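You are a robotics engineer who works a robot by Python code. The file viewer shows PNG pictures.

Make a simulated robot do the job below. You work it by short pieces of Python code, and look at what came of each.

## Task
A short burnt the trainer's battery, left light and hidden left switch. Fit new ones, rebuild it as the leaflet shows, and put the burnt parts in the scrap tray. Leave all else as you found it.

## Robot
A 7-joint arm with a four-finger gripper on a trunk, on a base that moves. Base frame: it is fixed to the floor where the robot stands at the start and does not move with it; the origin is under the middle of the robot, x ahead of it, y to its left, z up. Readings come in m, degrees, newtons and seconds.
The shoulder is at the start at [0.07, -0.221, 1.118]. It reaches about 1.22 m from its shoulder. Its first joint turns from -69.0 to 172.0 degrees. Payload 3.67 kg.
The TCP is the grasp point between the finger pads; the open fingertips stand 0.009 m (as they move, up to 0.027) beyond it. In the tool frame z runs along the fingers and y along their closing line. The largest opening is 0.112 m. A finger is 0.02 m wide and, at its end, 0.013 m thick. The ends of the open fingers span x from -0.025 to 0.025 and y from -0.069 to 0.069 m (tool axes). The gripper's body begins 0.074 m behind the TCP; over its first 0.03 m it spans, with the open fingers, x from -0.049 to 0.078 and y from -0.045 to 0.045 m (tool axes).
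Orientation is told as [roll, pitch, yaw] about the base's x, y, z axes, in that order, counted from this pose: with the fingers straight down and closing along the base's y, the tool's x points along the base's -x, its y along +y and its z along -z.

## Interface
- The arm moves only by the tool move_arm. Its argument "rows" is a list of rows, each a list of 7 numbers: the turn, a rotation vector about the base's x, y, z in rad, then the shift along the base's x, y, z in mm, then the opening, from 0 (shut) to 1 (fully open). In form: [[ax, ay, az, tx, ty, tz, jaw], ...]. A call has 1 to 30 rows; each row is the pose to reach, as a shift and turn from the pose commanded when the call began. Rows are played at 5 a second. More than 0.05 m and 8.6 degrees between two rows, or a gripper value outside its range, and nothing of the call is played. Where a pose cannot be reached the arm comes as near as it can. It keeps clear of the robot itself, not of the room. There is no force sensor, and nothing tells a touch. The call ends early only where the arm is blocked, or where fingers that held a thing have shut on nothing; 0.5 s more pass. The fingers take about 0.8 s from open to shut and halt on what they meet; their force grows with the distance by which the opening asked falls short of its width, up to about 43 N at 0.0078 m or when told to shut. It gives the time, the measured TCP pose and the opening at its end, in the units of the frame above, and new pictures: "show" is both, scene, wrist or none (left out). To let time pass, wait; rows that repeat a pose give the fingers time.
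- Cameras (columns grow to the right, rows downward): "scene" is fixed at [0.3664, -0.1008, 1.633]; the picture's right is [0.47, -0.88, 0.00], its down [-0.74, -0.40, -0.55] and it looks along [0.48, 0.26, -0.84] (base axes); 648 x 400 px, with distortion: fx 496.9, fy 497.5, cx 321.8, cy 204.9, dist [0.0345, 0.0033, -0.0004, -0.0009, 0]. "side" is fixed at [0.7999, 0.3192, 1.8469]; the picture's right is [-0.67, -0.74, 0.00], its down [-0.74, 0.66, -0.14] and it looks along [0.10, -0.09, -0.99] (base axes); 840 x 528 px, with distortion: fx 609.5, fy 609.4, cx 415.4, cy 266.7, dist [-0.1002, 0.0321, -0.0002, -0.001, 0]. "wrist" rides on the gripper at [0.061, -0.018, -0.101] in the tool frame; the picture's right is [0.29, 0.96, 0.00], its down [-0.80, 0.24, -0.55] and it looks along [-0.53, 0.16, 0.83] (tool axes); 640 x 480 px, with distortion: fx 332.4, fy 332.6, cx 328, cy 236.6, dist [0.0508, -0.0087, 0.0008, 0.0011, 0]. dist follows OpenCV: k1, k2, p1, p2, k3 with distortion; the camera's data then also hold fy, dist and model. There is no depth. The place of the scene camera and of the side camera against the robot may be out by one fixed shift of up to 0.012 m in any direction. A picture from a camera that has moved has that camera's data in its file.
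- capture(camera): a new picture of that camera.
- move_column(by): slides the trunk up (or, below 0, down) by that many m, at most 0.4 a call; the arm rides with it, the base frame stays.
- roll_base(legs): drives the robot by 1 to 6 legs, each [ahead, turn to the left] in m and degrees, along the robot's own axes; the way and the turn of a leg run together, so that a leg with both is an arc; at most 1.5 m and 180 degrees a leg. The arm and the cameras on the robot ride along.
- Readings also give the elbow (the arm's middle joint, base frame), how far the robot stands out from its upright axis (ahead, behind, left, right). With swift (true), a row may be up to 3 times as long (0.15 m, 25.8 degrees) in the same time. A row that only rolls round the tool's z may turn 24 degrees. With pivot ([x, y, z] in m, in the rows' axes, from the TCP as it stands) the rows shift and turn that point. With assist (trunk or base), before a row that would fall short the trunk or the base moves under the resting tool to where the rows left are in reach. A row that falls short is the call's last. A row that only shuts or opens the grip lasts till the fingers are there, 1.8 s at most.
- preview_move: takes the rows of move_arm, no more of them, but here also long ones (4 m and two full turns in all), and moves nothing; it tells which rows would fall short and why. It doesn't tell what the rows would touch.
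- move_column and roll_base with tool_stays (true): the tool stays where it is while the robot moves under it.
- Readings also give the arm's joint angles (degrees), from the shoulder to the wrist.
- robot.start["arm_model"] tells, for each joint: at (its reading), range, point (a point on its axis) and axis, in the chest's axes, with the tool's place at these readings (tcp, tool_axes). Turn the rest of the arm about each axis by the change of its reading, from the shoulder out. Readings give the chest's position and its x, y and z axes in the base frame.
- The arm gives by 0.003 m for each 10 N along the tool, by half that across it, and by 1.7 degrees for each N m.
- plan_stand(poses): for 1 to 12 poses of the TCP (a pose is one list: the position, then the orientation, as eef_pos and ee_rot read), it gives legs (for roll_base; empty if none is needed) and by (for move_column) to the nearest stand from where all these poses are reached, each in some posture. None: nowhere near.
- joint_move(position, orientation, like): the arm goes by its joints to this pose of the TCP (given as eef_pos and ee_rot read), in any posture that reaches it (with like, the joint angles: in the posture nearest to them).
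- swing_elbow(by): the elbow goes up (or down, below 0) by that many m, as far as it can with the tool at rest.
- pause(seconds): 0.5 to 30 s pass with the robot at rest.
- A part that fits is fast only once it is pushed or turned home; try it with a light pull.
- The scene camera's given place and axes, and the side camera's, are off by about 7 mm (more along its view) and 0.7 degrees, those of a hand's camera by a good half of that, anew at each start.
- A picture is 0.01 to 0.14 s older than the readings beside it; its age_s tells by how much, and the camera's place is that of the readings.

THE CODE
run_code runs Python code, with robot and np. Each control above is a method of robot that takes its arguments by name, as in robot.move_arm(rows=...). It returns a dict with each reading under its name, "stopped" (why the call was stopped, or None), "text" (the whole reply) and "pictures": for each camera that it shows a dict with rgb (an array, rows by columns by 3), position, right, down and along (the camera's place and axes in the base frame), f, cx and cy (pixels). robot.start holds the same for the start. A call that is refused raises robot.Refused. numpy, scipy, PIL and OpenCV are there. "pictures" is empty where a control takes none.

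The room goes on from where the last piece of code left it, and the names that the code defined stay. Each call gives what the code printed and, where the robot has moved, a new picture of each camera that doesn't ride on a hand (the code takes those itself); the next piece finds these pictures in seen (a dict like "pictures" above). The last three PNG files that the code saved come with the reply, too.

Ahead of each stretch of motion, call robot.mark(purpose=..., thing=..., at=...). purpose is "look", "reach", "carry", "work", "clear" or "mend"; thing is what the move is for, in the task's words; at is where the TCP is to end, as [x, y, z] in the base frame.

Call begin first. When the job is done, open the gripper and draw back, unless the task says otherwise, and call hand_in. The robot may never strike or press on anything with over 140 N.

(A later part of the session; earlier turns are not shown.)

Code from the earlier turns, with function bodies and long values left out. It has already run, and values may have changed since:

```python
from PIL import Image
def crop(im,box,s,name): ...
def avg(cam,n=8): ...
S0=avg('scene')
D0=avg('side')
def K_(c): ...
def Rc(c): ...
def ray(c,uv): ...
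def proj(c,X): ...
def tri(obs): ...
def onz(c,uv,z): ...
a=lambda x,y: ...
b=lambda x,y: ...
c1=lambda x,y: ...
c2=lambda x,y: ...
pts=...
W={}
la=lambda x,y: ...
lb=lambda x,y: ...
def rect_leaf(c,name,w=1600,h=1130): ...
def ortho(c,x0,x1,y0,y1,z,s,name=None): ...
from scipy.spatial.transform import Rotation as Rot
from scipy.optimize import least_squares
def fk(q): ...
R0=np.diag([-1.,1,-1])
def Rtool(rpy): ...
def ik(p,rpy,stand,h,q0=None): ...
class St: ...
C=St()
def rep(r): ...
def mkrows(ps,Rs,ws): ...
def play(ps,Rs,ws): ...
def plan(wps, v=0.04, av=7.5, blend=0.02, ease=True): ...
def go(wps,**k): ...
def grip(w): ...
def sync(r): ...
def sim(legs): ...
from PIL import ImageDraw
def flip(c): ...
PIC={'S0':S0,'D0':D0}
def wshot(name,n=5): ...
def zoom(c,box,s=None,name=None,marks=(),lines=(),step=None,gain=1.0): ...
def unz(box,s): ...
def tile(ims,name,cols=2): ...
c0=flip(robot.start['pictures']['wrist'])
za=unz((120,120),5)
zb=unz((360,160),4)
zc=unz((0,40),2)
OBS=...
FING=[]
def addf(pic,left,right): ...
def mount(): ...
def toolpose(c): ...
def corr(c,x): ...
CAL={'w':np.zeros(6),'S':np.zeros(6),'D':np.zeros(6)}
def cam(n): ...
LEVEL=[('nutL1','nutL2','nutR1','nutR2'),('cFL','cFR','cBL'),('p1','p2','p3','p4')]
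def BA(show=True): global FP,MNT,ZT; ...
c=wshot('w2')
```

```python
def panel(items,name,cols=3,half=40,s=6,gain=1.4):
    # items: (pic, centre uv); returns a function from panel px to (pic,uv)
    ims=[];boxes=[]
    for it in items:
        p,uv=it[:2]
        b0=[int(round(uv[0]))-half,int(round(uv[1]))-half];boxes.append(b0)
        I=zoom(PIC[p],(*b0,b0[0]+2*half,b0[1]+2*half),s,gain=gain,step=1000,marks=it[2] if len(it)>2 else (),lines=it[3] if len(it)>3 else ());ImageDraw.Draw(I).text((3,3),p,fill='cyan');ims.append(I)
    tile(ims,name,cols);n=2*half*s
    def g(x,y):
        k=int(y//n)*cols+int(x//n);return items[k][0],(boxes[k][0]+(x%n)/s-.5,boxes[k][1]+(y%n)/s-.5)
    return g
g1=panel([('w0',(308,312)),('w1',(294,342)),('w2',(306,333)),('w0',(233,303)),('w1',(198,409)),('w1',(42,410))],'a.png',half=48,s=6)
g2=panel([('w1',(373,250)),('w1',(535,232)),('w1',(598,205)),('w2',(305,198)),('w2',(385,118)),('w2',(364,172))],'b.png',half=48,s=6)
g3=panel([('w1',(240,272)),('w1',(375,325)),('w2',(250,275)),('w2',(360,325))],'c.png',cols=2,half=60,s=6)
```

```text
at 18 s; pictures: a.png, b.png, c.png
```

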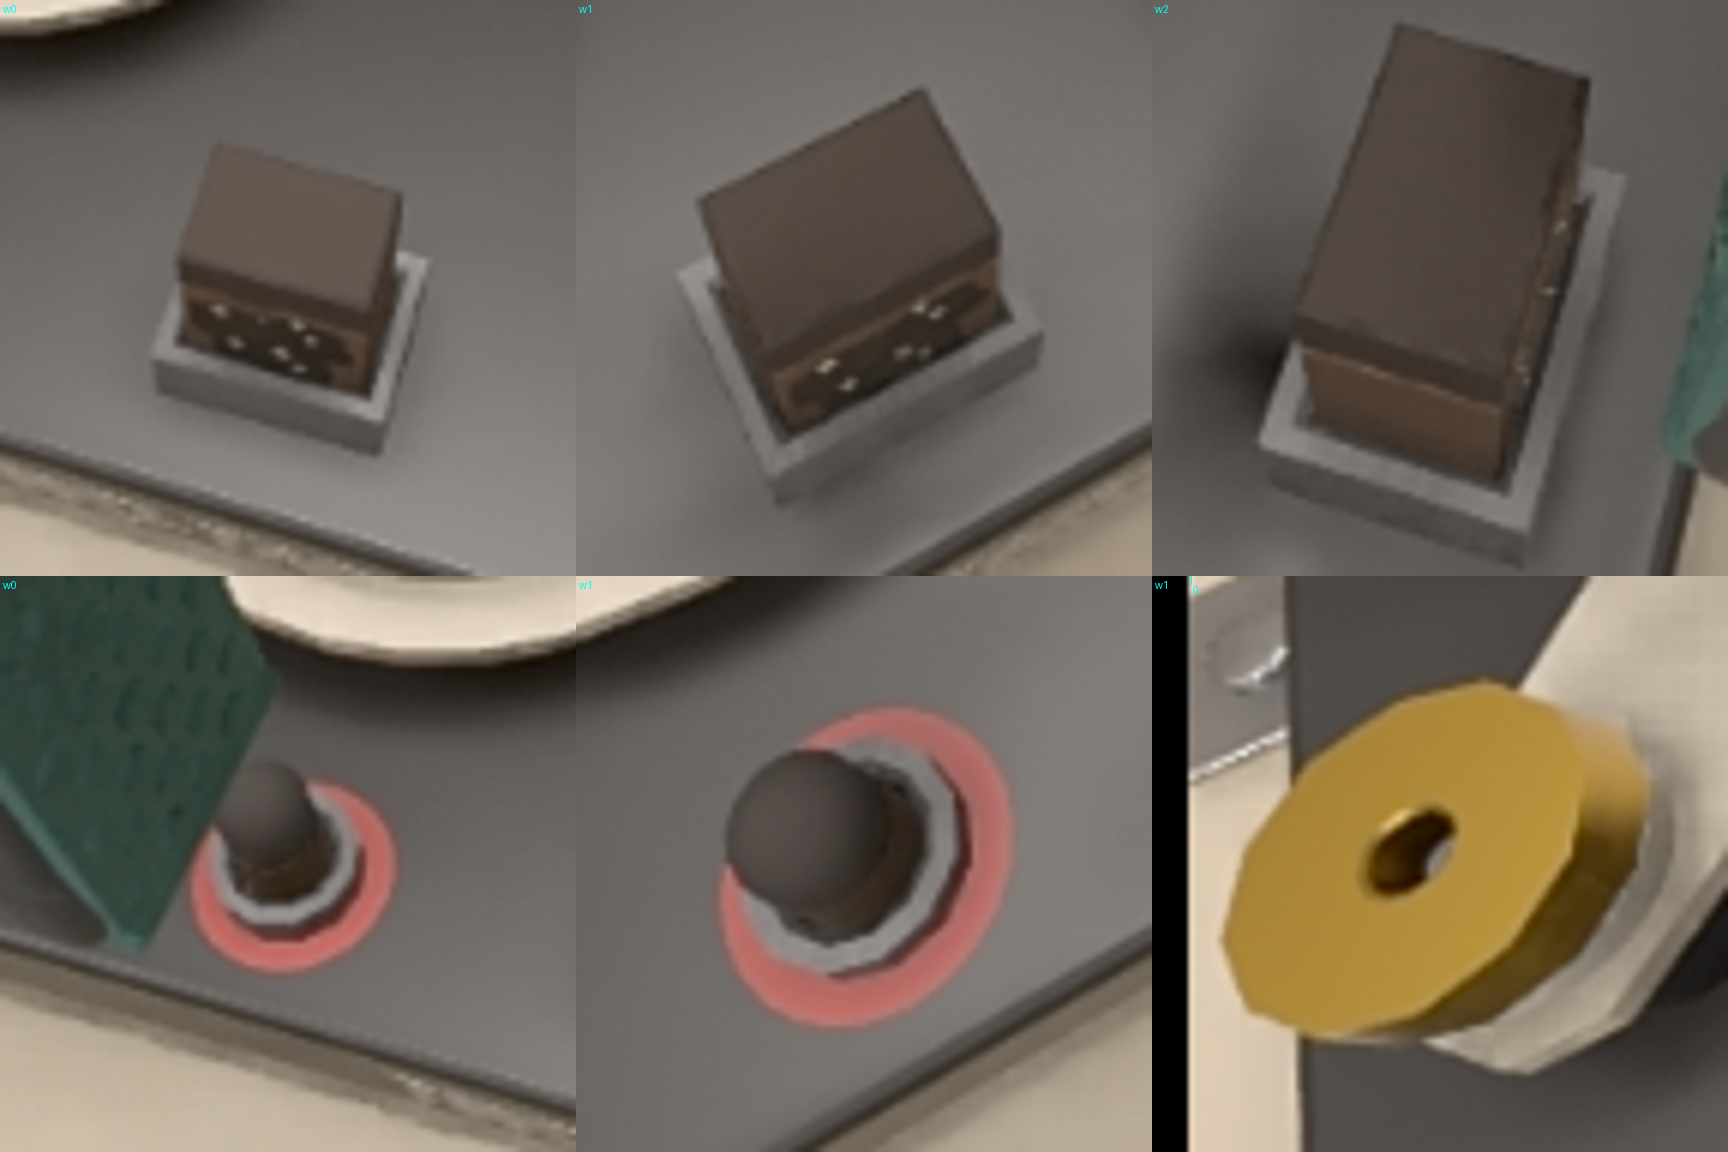

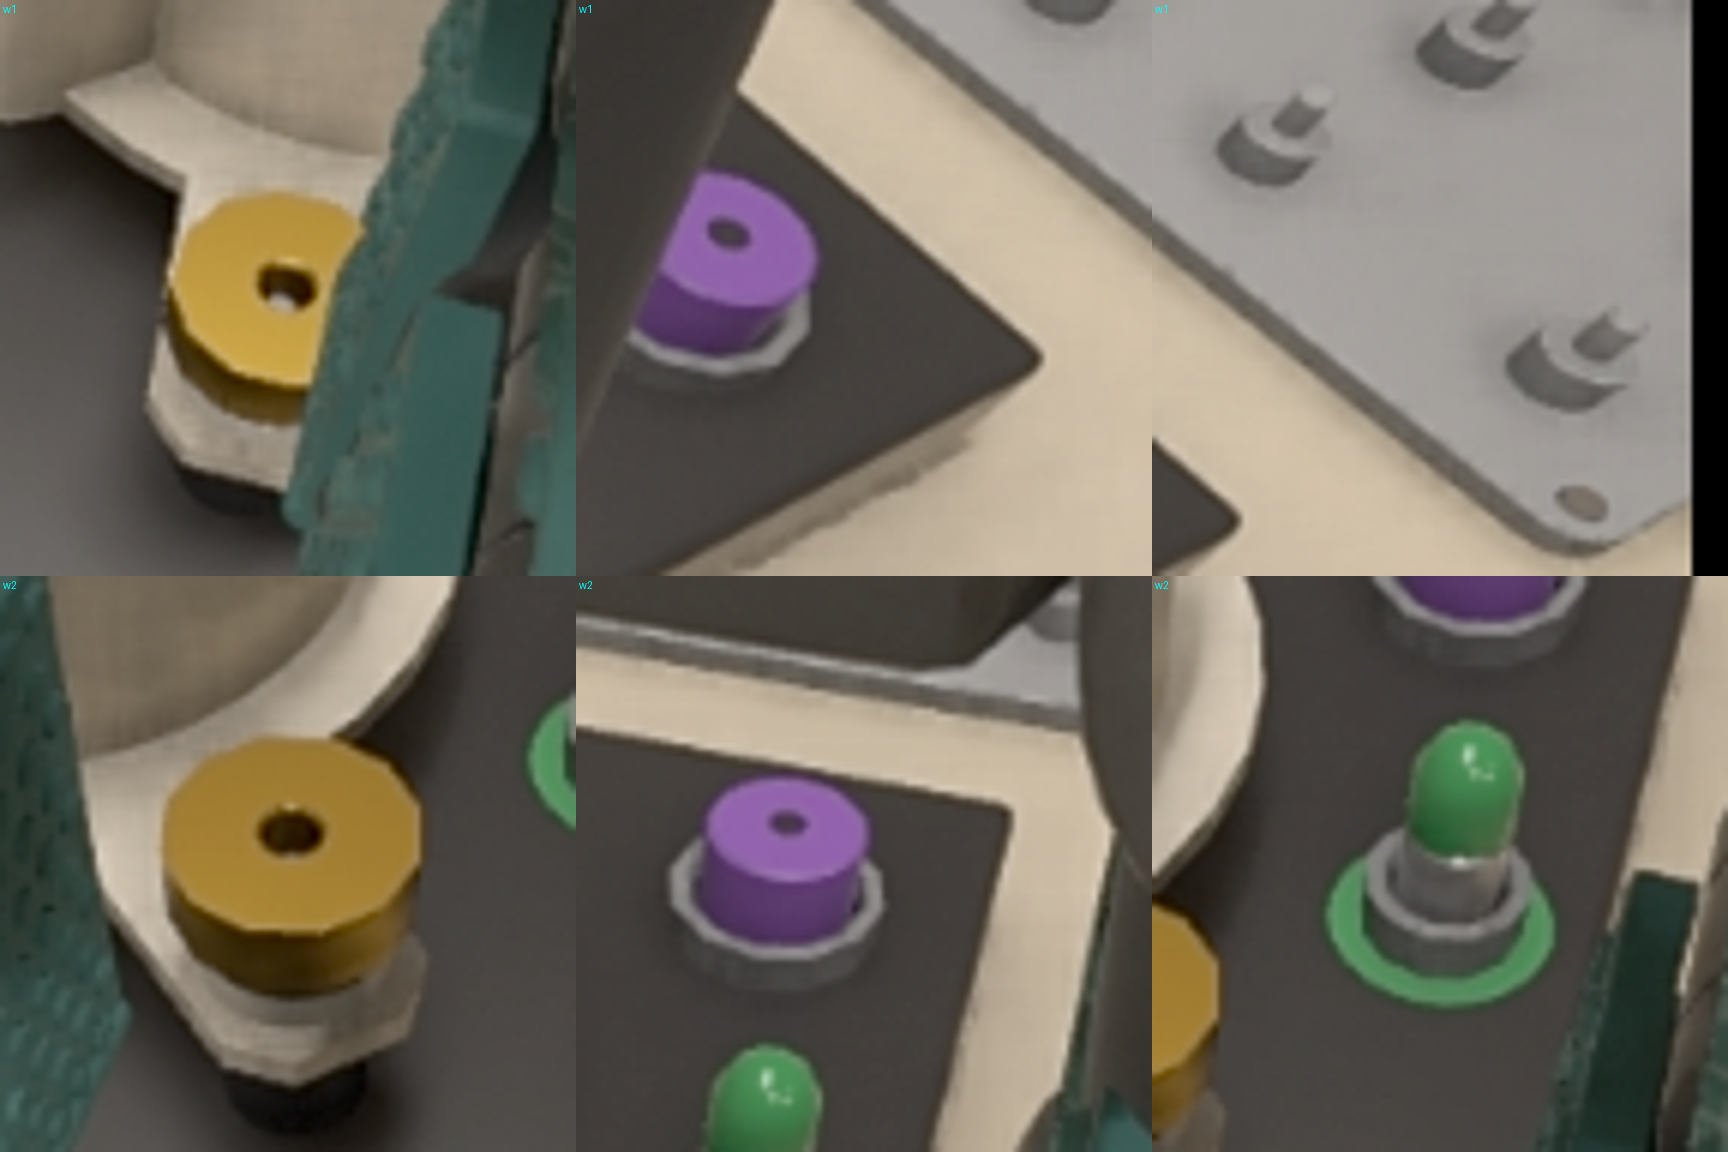

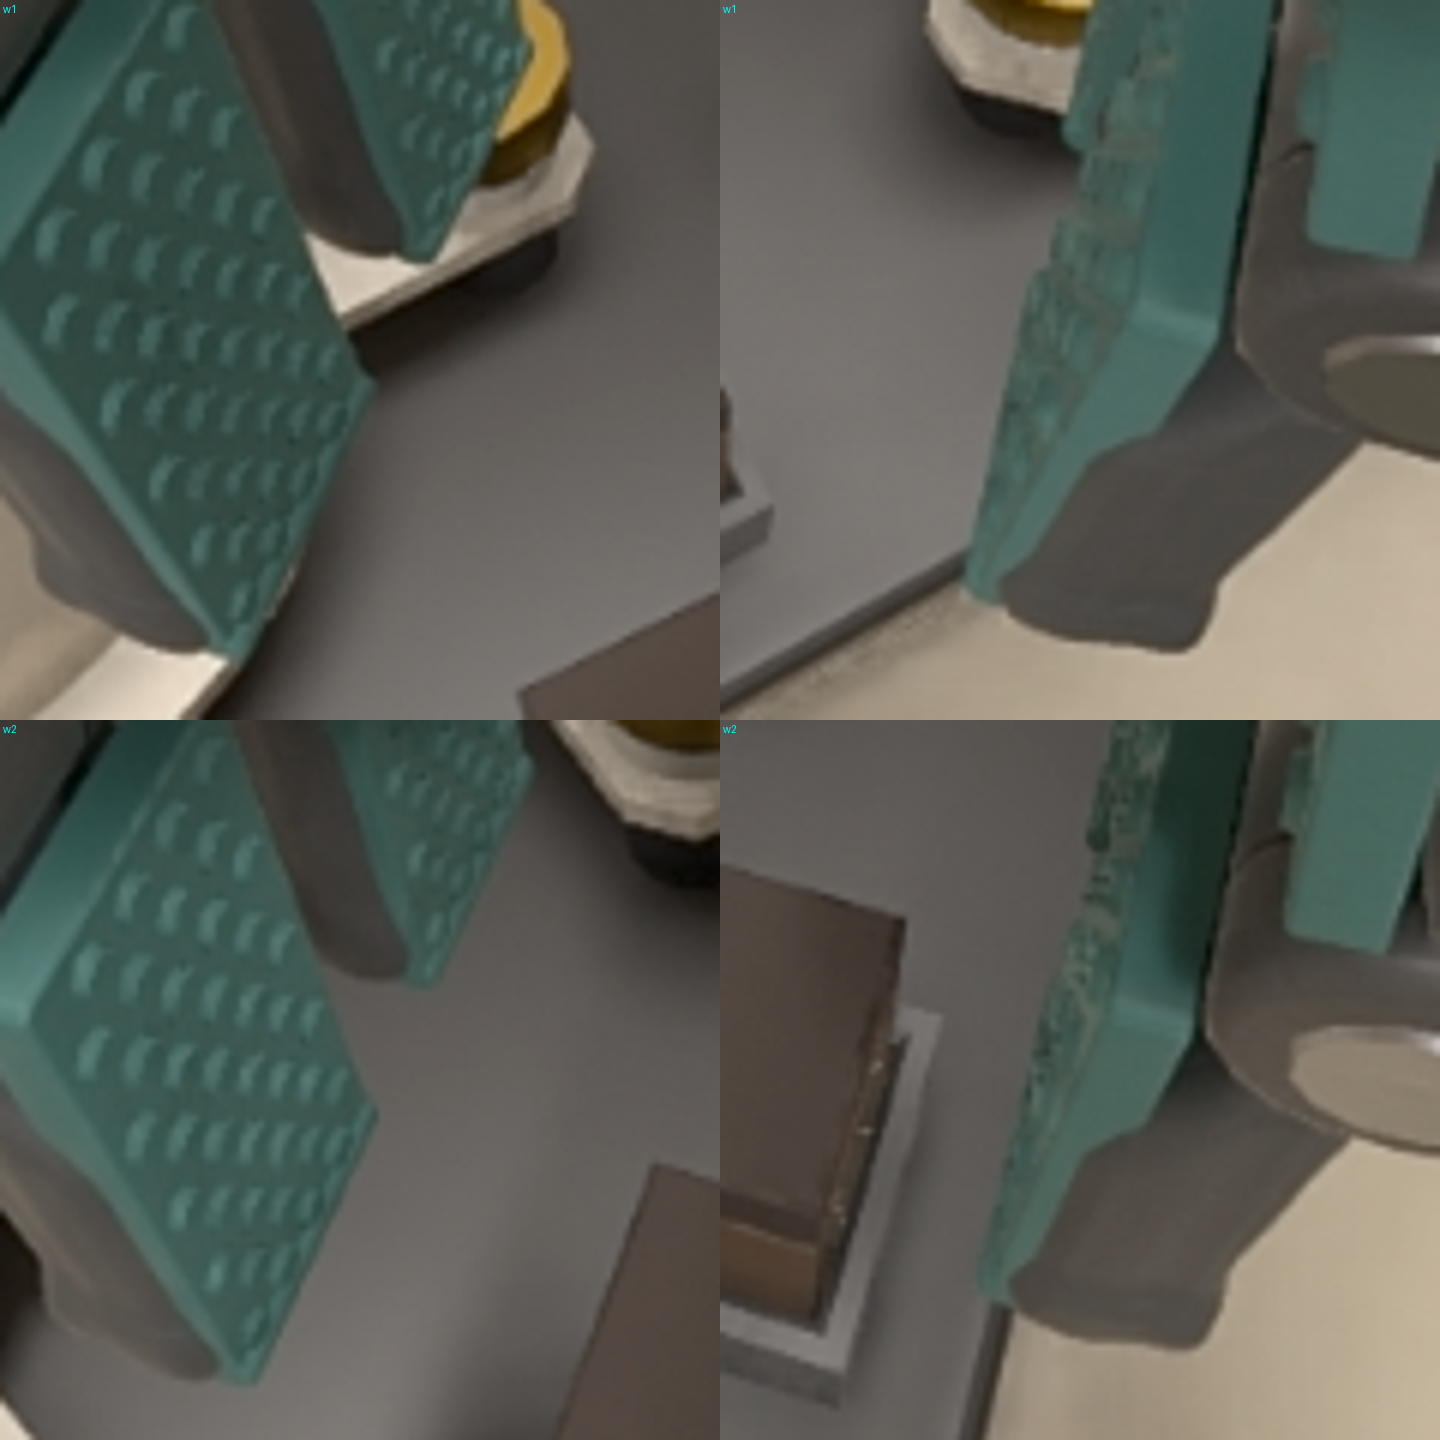

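```python
def add(g,name,*xy,s=0.4):
    for q in xy:
        p,uv=g(*q);OBS.append((p,name,uv,s))
add(g1,'b_lb',(217,143),(696,199),(1397,22))
add(g1,'b_rb',(404,191),(923,87),(1591,77))
add(g1,'b_rf',(369,305),(1000,226),s=.6)
add(g1,'b_lf',(177,254),s=.6)
OBS[:]=[o for o in OBS if not(o[0]=='w2' and o[1].startswith('b_'))]
add(g1,'b_rb',(1397,22));add(g1,'b_rf',(1591,77));add(g1,'b_lb',(1293,313));add(g1,'b_lf',(1508,384),(767,346),s=.8)
add(g1,'h_lf',(152,355),(774,472),(1528,532));add(g1,'h_rf',(383,420),(1045,331),(1628,176));add(g1,'h_rb',(430,260));add(g1,'h_lb',(677,274),(1258,444))
add(g1,'hb_lf',(155,391),(779,505),(1523,568),s=.6)
add(g1,'nutL1',(1410,852),s=.5)
add(g2,'nutR1',(286,284),(291,829));add(g2,'purple',(728,233),(788,823));add(g2,'cFR',(1048,358),(1015,806),s=.7);add(g2,'p3',(1581,503),s=.5)
add(g2,'peg2',(1316,97),s=.5);add(g2,'peg1',(1630,321),s=.6)
u=lambda x,y:g3(x,y)[1]
addf('w1',[u(238,662),u(378,385),u(433,262),u(533,45)],[u(966,592),None,None,None])
addf('w2',[u(254,1386),u(379,1110),u(436,988),u(535,765)],[u(978,1296),None,None,None])
LEVEL+=[('b_lb','b_rb','b_rf','b_lf'),('h_lf','h_rf','h_rb','h_lb')]
BA()
print(np.mean([W[k] for k in LEVEL[-2]],0),np.mean([W[k] for k in LEVEL[-1]],0))
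for n in ('ws','w0','w1','w2'):
    tp,tR=toolpose(PIC[n]);print(n,tp,PIC[n]['tp'],Rot.from_matrix(tR@R0).as_euler('xyz',degrees=True))
```

```text
cal {'w': array([ 3.3 , -2.01,  1.31,  0.19, -0.44, -0.33]), 'S': array([-10.17,  -6.27,   8.38,  -0.22,  -0.29,  -0.01]), 'D': array([ 1.85, -2.77, -2.79, -0.5 ,  0.03, -0.12])} sd [0.25 1.67 2.46 0.11 0.09 0.09] fing [24.93  5.08  0.3 ] {0.0597: np.float64(16.6), 0.0508: np.float64(17.4), 0.0415: np.float64(18.1), 0.1121: np.float64(0.7)} cost 58.1 140
{'w0': {'b_lb': array([-0.8, -0.2]), 'b_rb': array([-1.,  0.]), 'h_rf': array([-0.9,  0.1])}, 'w1': {'b_lb': array([0.7, 0.4]), 'h_lf': array([0.1, 0.9]), 'purple': array([ 1.6, -0.5]), 'cFR': array([ 1.7, -1. ])}, 'w2': {'b_lf': array([-1.4, -1.2])}, 'fw0': np.float64(0.9), 'fw1': np.float64(0.8), 'fw2': np.float64(0.7), 'fws': np.float64(1.3)}
b_lb [0.776  0.1822 0.8371] [0.2 0.2 3.2]
b_lf [0.776  0.1651 0.8371] [0.3 0.4 3.2]
b_rb [0.802  0.1823 0.8371] [0.3 0.2 3.2]
b_rf [0.802  0.1652 0.8371] [0.3 0.2 3.2]
bat [0.789  0.1752 0.8334] [0.4 0.5 3.4]
btnL [0.7151 0.2612 0.8265] [0.7 0.8 3.7]
burntL [0.7184 0.1714 0.8141] [1.7 1.6 5.8]
cBL [0.6182 0.3535 0.7916] [1.1 1.2 3.4]
cFL [0.6173 0.1488 0.7916] [0.9 0.6 3.4]
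cFR [1.038  0.1479 0.7916] [1.3 0.6 3.4]
f1 [0.768  0.3125 0.8666] [1.8 1.9 5.5]
f4 [0.6418 0.2619 0.8661] [1.7 1.8 5.4]
green [0.9294 0.17   0.8183] [2.4 1.7 6. ]
h_lb [0.7718 0.1862 0.8089] [0.3 0.2 3.3]
h_lf [0.7722 0.1613 0.8088] [0.2 0.2 3.3]
h_rb [0.8068 0.186  0.8089] [0.4 0.5 3.3]
h_rf [0.8058 0.161  0.8089] [0.3 0.2 3.3]
hb_lf [0.7719 0.1613 0.7944] [0.3 0.3 3.6]
newbat [1.1337 0.3282 0.8209] [2.  1.2 3.9]
newled [1.2218 0.2541 0.8022] [4.3 2.  6.8]
newsw [1.208  0.3553 0.7909] [2.6 1.4 4.2]
nutL1 [0.6536 0.1998 0.8372] [0.7 0.5 3.3]
nutL2 [0.8023 0.2607 0.8371] [0.4 0.6 3.3]
nutR1 [0.8653 0.199  0.8372] [0.6 0.3 3.3]
nutR2 [1.0136 0.2596 0.8371] [1.  0.7 3.3]
p1 [1.286  0.3709 0.7747] [2.8 1.6 3.6]
p2 [1.2844 0.1283 0.7747] [2.7 1.2 3.6]
p3 [1.1004 0.1296 0.7747] [1.9 0.7 3.6]
p4 [1.1025 0.3716 0.7747] [1.8 1.3 3.6]
peg1 [1.1185 0.147  0.7889] [3.1 0.8 4. ]
peg2 [1.118  0.2013 0.7896] [3.  1.  3.9]
purple [0.998  0.1794 0.8088] [1.  0.4 3.3]
screwL [0.6047 0.2615 0.7759] [1.8 1.9 6.1]
[0.789  0.1737 0.8371] [0.7892 0.1736 0.8089]
ws [ 0.632  -0.2186  0.9804] [ 0.6326 -0.2188  0.9801] [ 0.0519 -0.0548  0.0884]
w0 [0.8042 0.1286 0.9804] [0.8035 0.1289 0.9802] [ 0.0895  0.0269 89.23  ]
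w1 [0.7942 0.1618 0.9337] [0.7948 0.1611 0.9341] [-0.0691  0.0608 44.807 ]
w2 [0.7897 0.1735 0.8898] [0.7888 0.174  0.8899] [-0.1724  0.0671 -0.1258]
at 18 s; pictures: none, as the robot has not moved
```

```python
robot.mark(purpose='reach',thing='burnt battery',at=[0.789,0.1737,0.838])
go([([0.7893,0.174,0.838],[0,0,0],0.034)],v=0.025)
grip(0)
c=wshot('w3')
robot.mark(purpose='work',thing='burnt battery',at=[0.789,0.174,0.875])
go([([0.7893,0.174,0.848],None,None,0.005),([0.7893,0.174,0.875],None,None,0.015)])
c=wshot('w4')
tile([zoom(PIC[n],(100,100,500,460),2,gain=1.3) for n in('w3','w4')],'a.png')
S,D=cam('S0'),cam('D0')
print('tray',tri([(S,(245,38)),(D,(151,282))]),tri([(S,(275,48)),(D,(191,249))]))
for n,u_,v_ in [('TR',la(683,2),lb(44,260)),('BR',la(985,480),lb(510,60)),('BL',la(530,1047),lb(1130,762))]:
    print(n,tri([(S,u_),(D,v_)]))
for n,u_,v_ in [('FR',(443,81),(321,63)),('BR',(259,15),(100,247))]:
    print(n,tri([(S,u_),(D,v_)]))
```

```text
t 19.5 pos [0.7887 0.1732 0.8384] rot [-0.2, 0.1, -0.2] open 0.0346 | d(mm) [-0.6 -0.8  0.4] stop None q [160.   3.  23. 131. -18. -33. 114.]
t 20.0 pos [0.7888 0.1736 0.8382] rot [-0.1, 0.1, -0.2] open 0.0174 | d(mm) [-0.5 -0.4  0.2] stop None q [160.   3.  23. 131. -18. -33. 114.]
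t 21.7 pos [0.7889 0.1745 0.8746] rot [-0.2, 0.0, -0.2] open 0.0174 | d(mm) [-0.4  0.5 -0.4] stop None q [163.   5.  24. 130. -18. -38. 113.]
tray (array([1.1971, 0.5893, 0.7925]), [1.1, 1.1]) (array([1.191 , 0.4957, 0.8024]), [1.5, 1.5])
TR (array([1.0144, 0.5326, 1.0307]), [0.4, 0.4])
BR (array([1.0105, 0.3854, 0.775 ]), [0.5, 0.5])
BL (array([0.5999, 0.3867, 0.7737]), [1.1, 1.1])
FR (array([1.3156, 0.0932, 0.7695]), [0.5, 0.5])
BR (array([1.3228, 0.6293, 0.7649]), [0.3, 0.3])
at 22 s; pictures: scene, side, a.png
```

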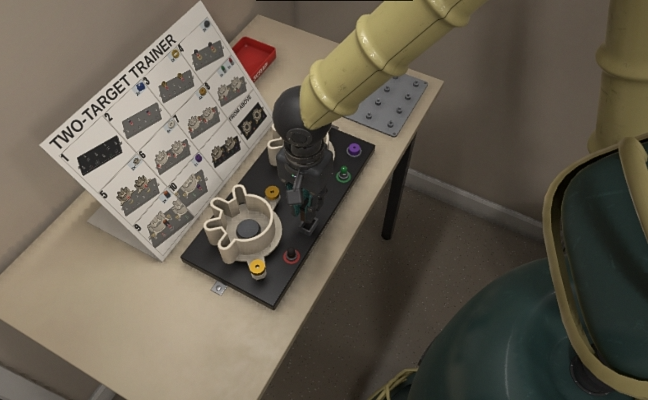

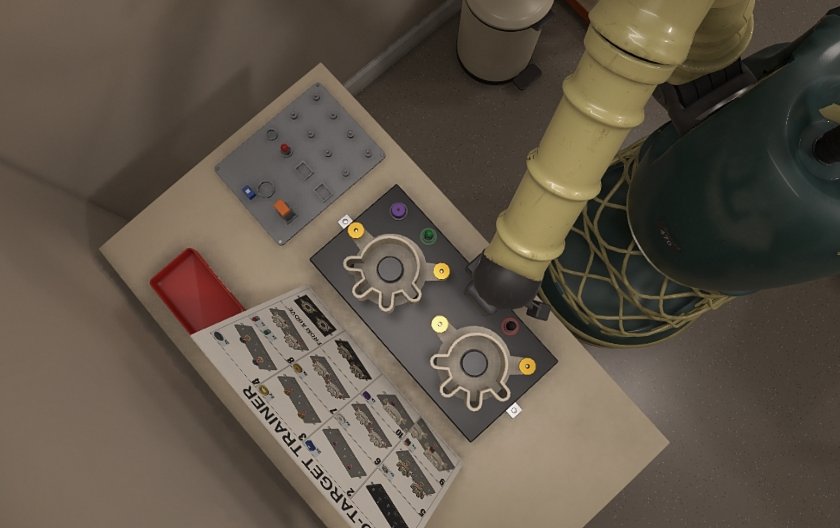

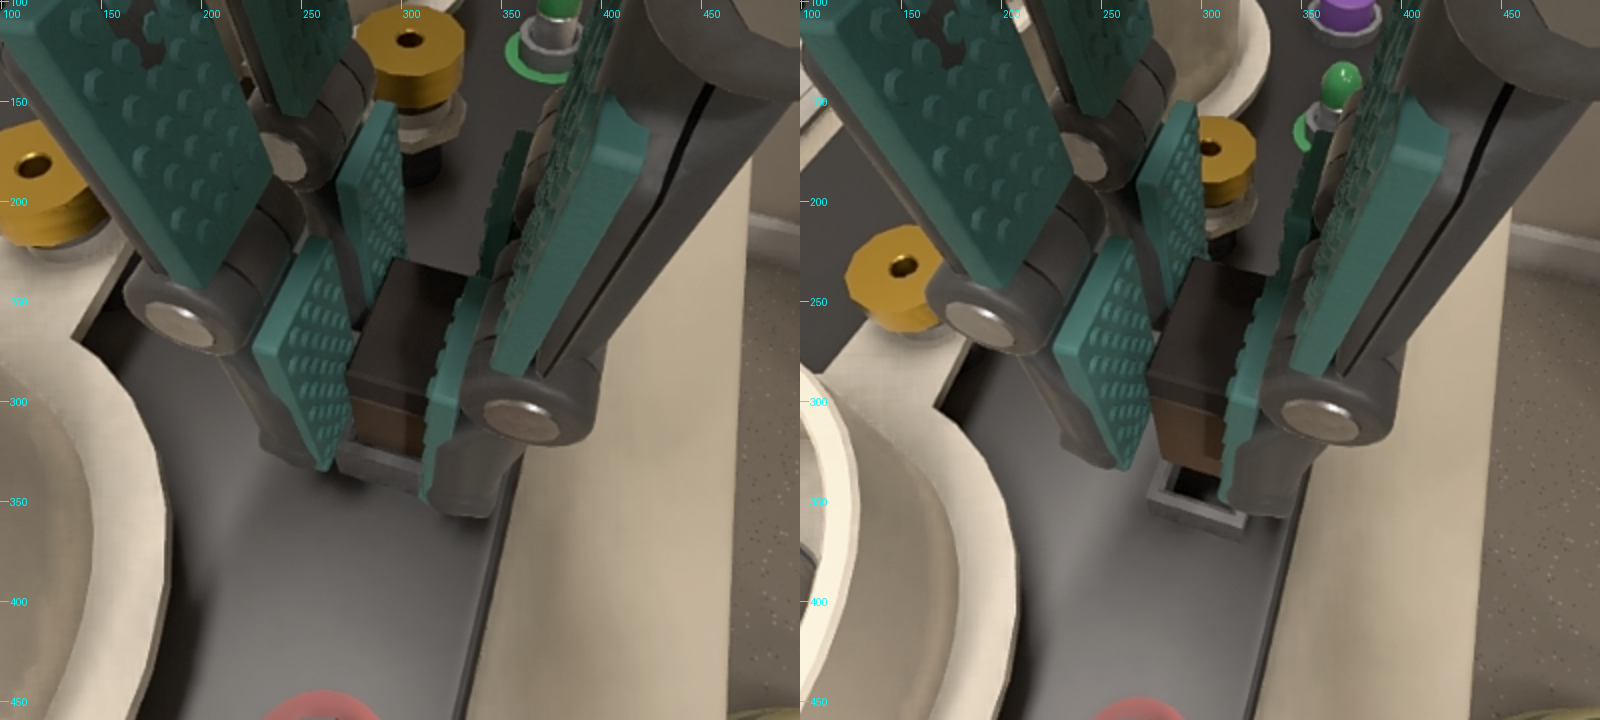

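```python
robot.mark(purpose='carry',thing='burnt battery',at=[1.155,0.545,0.82])
go([([0.81,0.172,0.915],[0,0,5],None),([1.0,0.17,0.925],[0,0,45],None),([1.15,0.20,0.91],[0,0,75],None)],v=0.045)
c=wshot('w5');zoom(c,(0,0,640,480),2,'a.png',gain=1.2,marks=[proj(cam('w5'),W[k]) for k in('nutR2','purple','cFR','p1','p2','p3','p4','newsw','peg1','peg2')])
go([([1.15,0.535,0.875],[0,0,90],None)],v=0.045)
c=wshot('w6');zoom(c,(0,0,640,480),2,'b.png',gain=1.2)
```

```text
t 24.9 pos [1.1507 0.1991 0.9102] rot [-0.1, -0.1, 74.9] open 0.0174 | d(mm) [ 0.7 -0.9  0.2] stop None q [163.  46.  12. 114. -53. -66.  29.]
t 27.3 pos [1.1485 0.5355 0.877 ] rot [-0.2, 0.1, 89.8] open 0.0174 | d(mm) [-1.5  0.5  2. ] stop None q [122.  25.  34.  61. -43. -75.   1.]
at 27 s; pictures: scene, side, a.png, b.png
```

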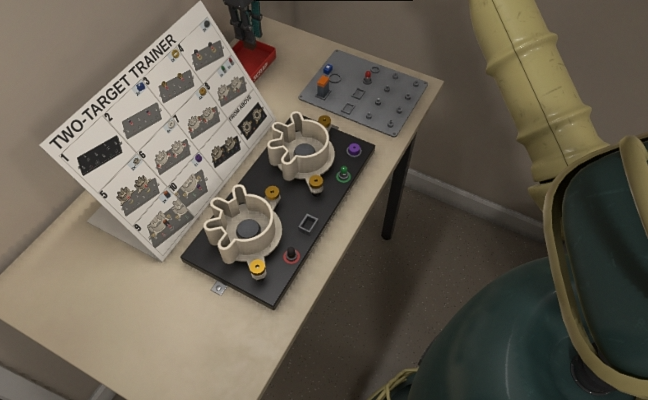

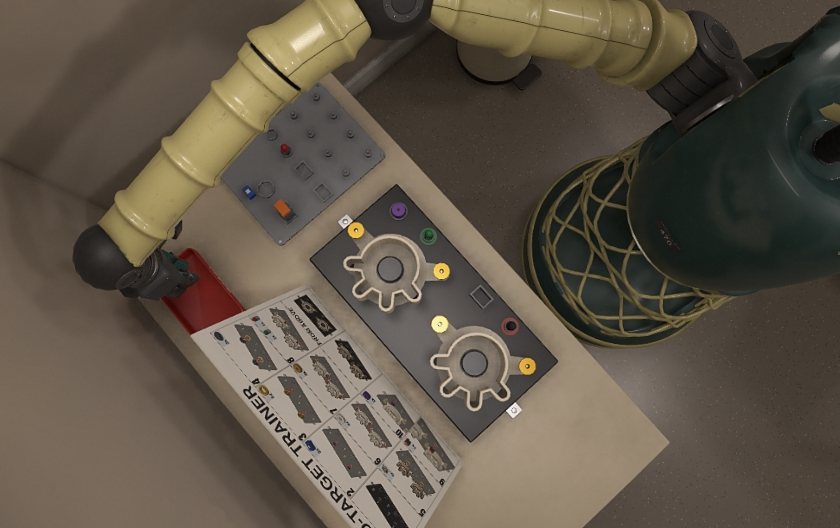

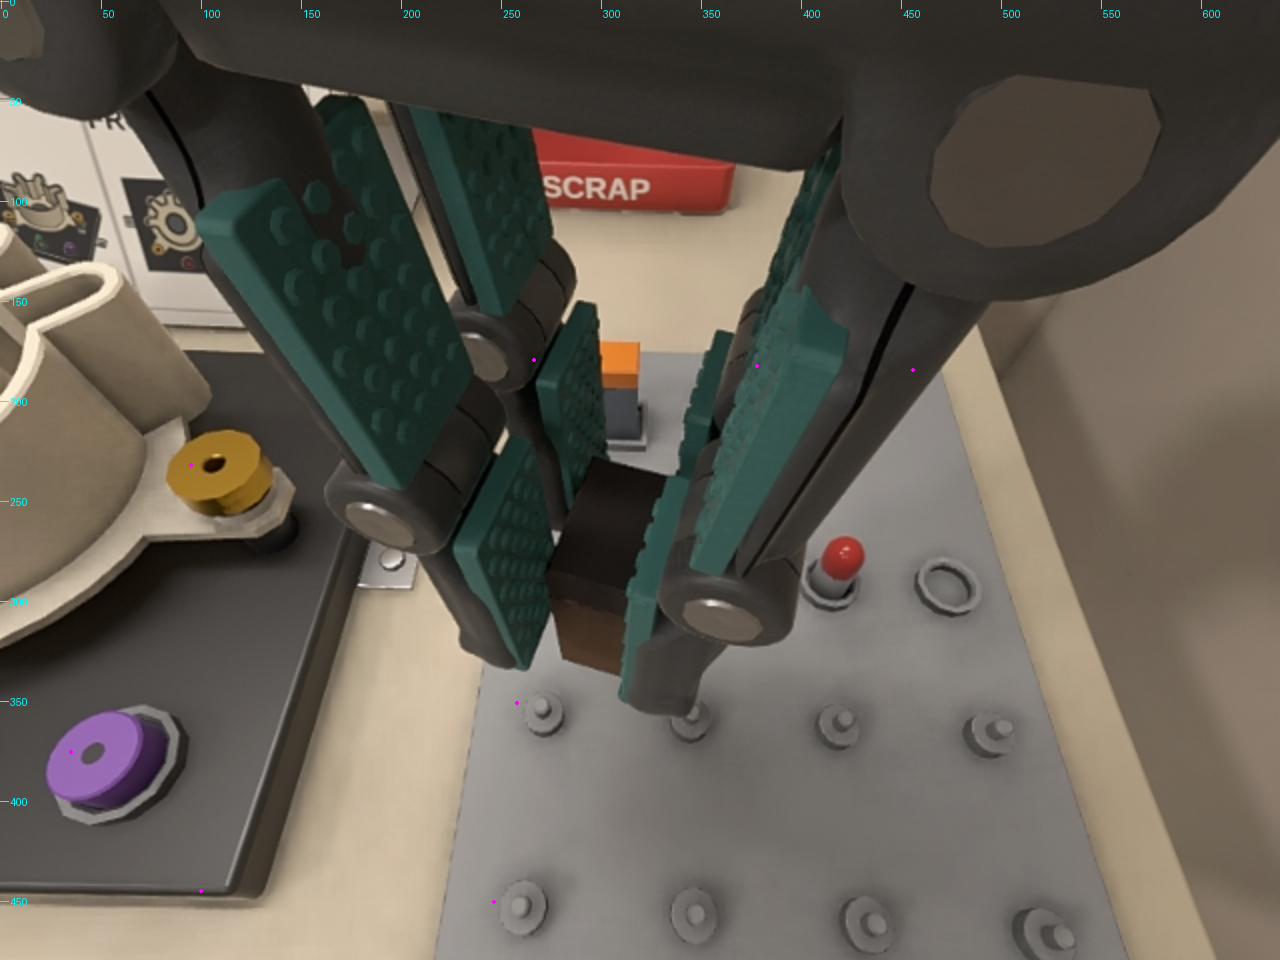

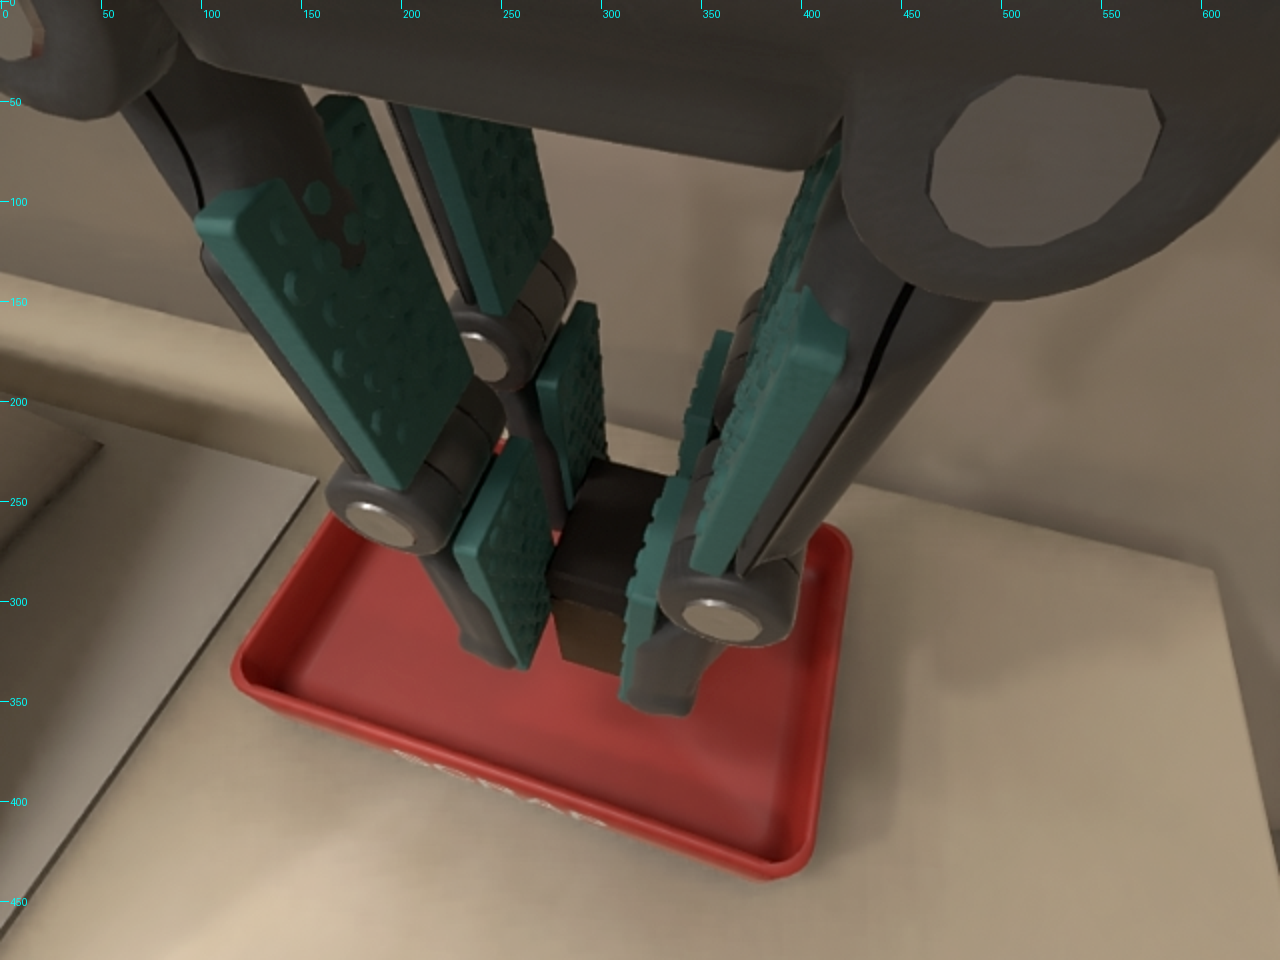

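```python
g1=panel([('w5',(115,240)),('w5',(75,405)),('w5',(305,365)),('w5',(303,435)),('w5',(460,365)),('w5',(485,440))],'a.png',half=56,s=5)
g2=panel([('w3',(125,190)),('w3',(305,135)),('w4',(150,235)),('w4',(335,140)),('w5',(445,290)),('w5',(215,280))],'b.png',half=48,s=6)
g3=panel([('S0',(390,98)),('D0',(330,135))],'c.png',cols=2,half=50,s=9)
```

```text
at 27 s; pictures: a.png, b.png, c.png
```

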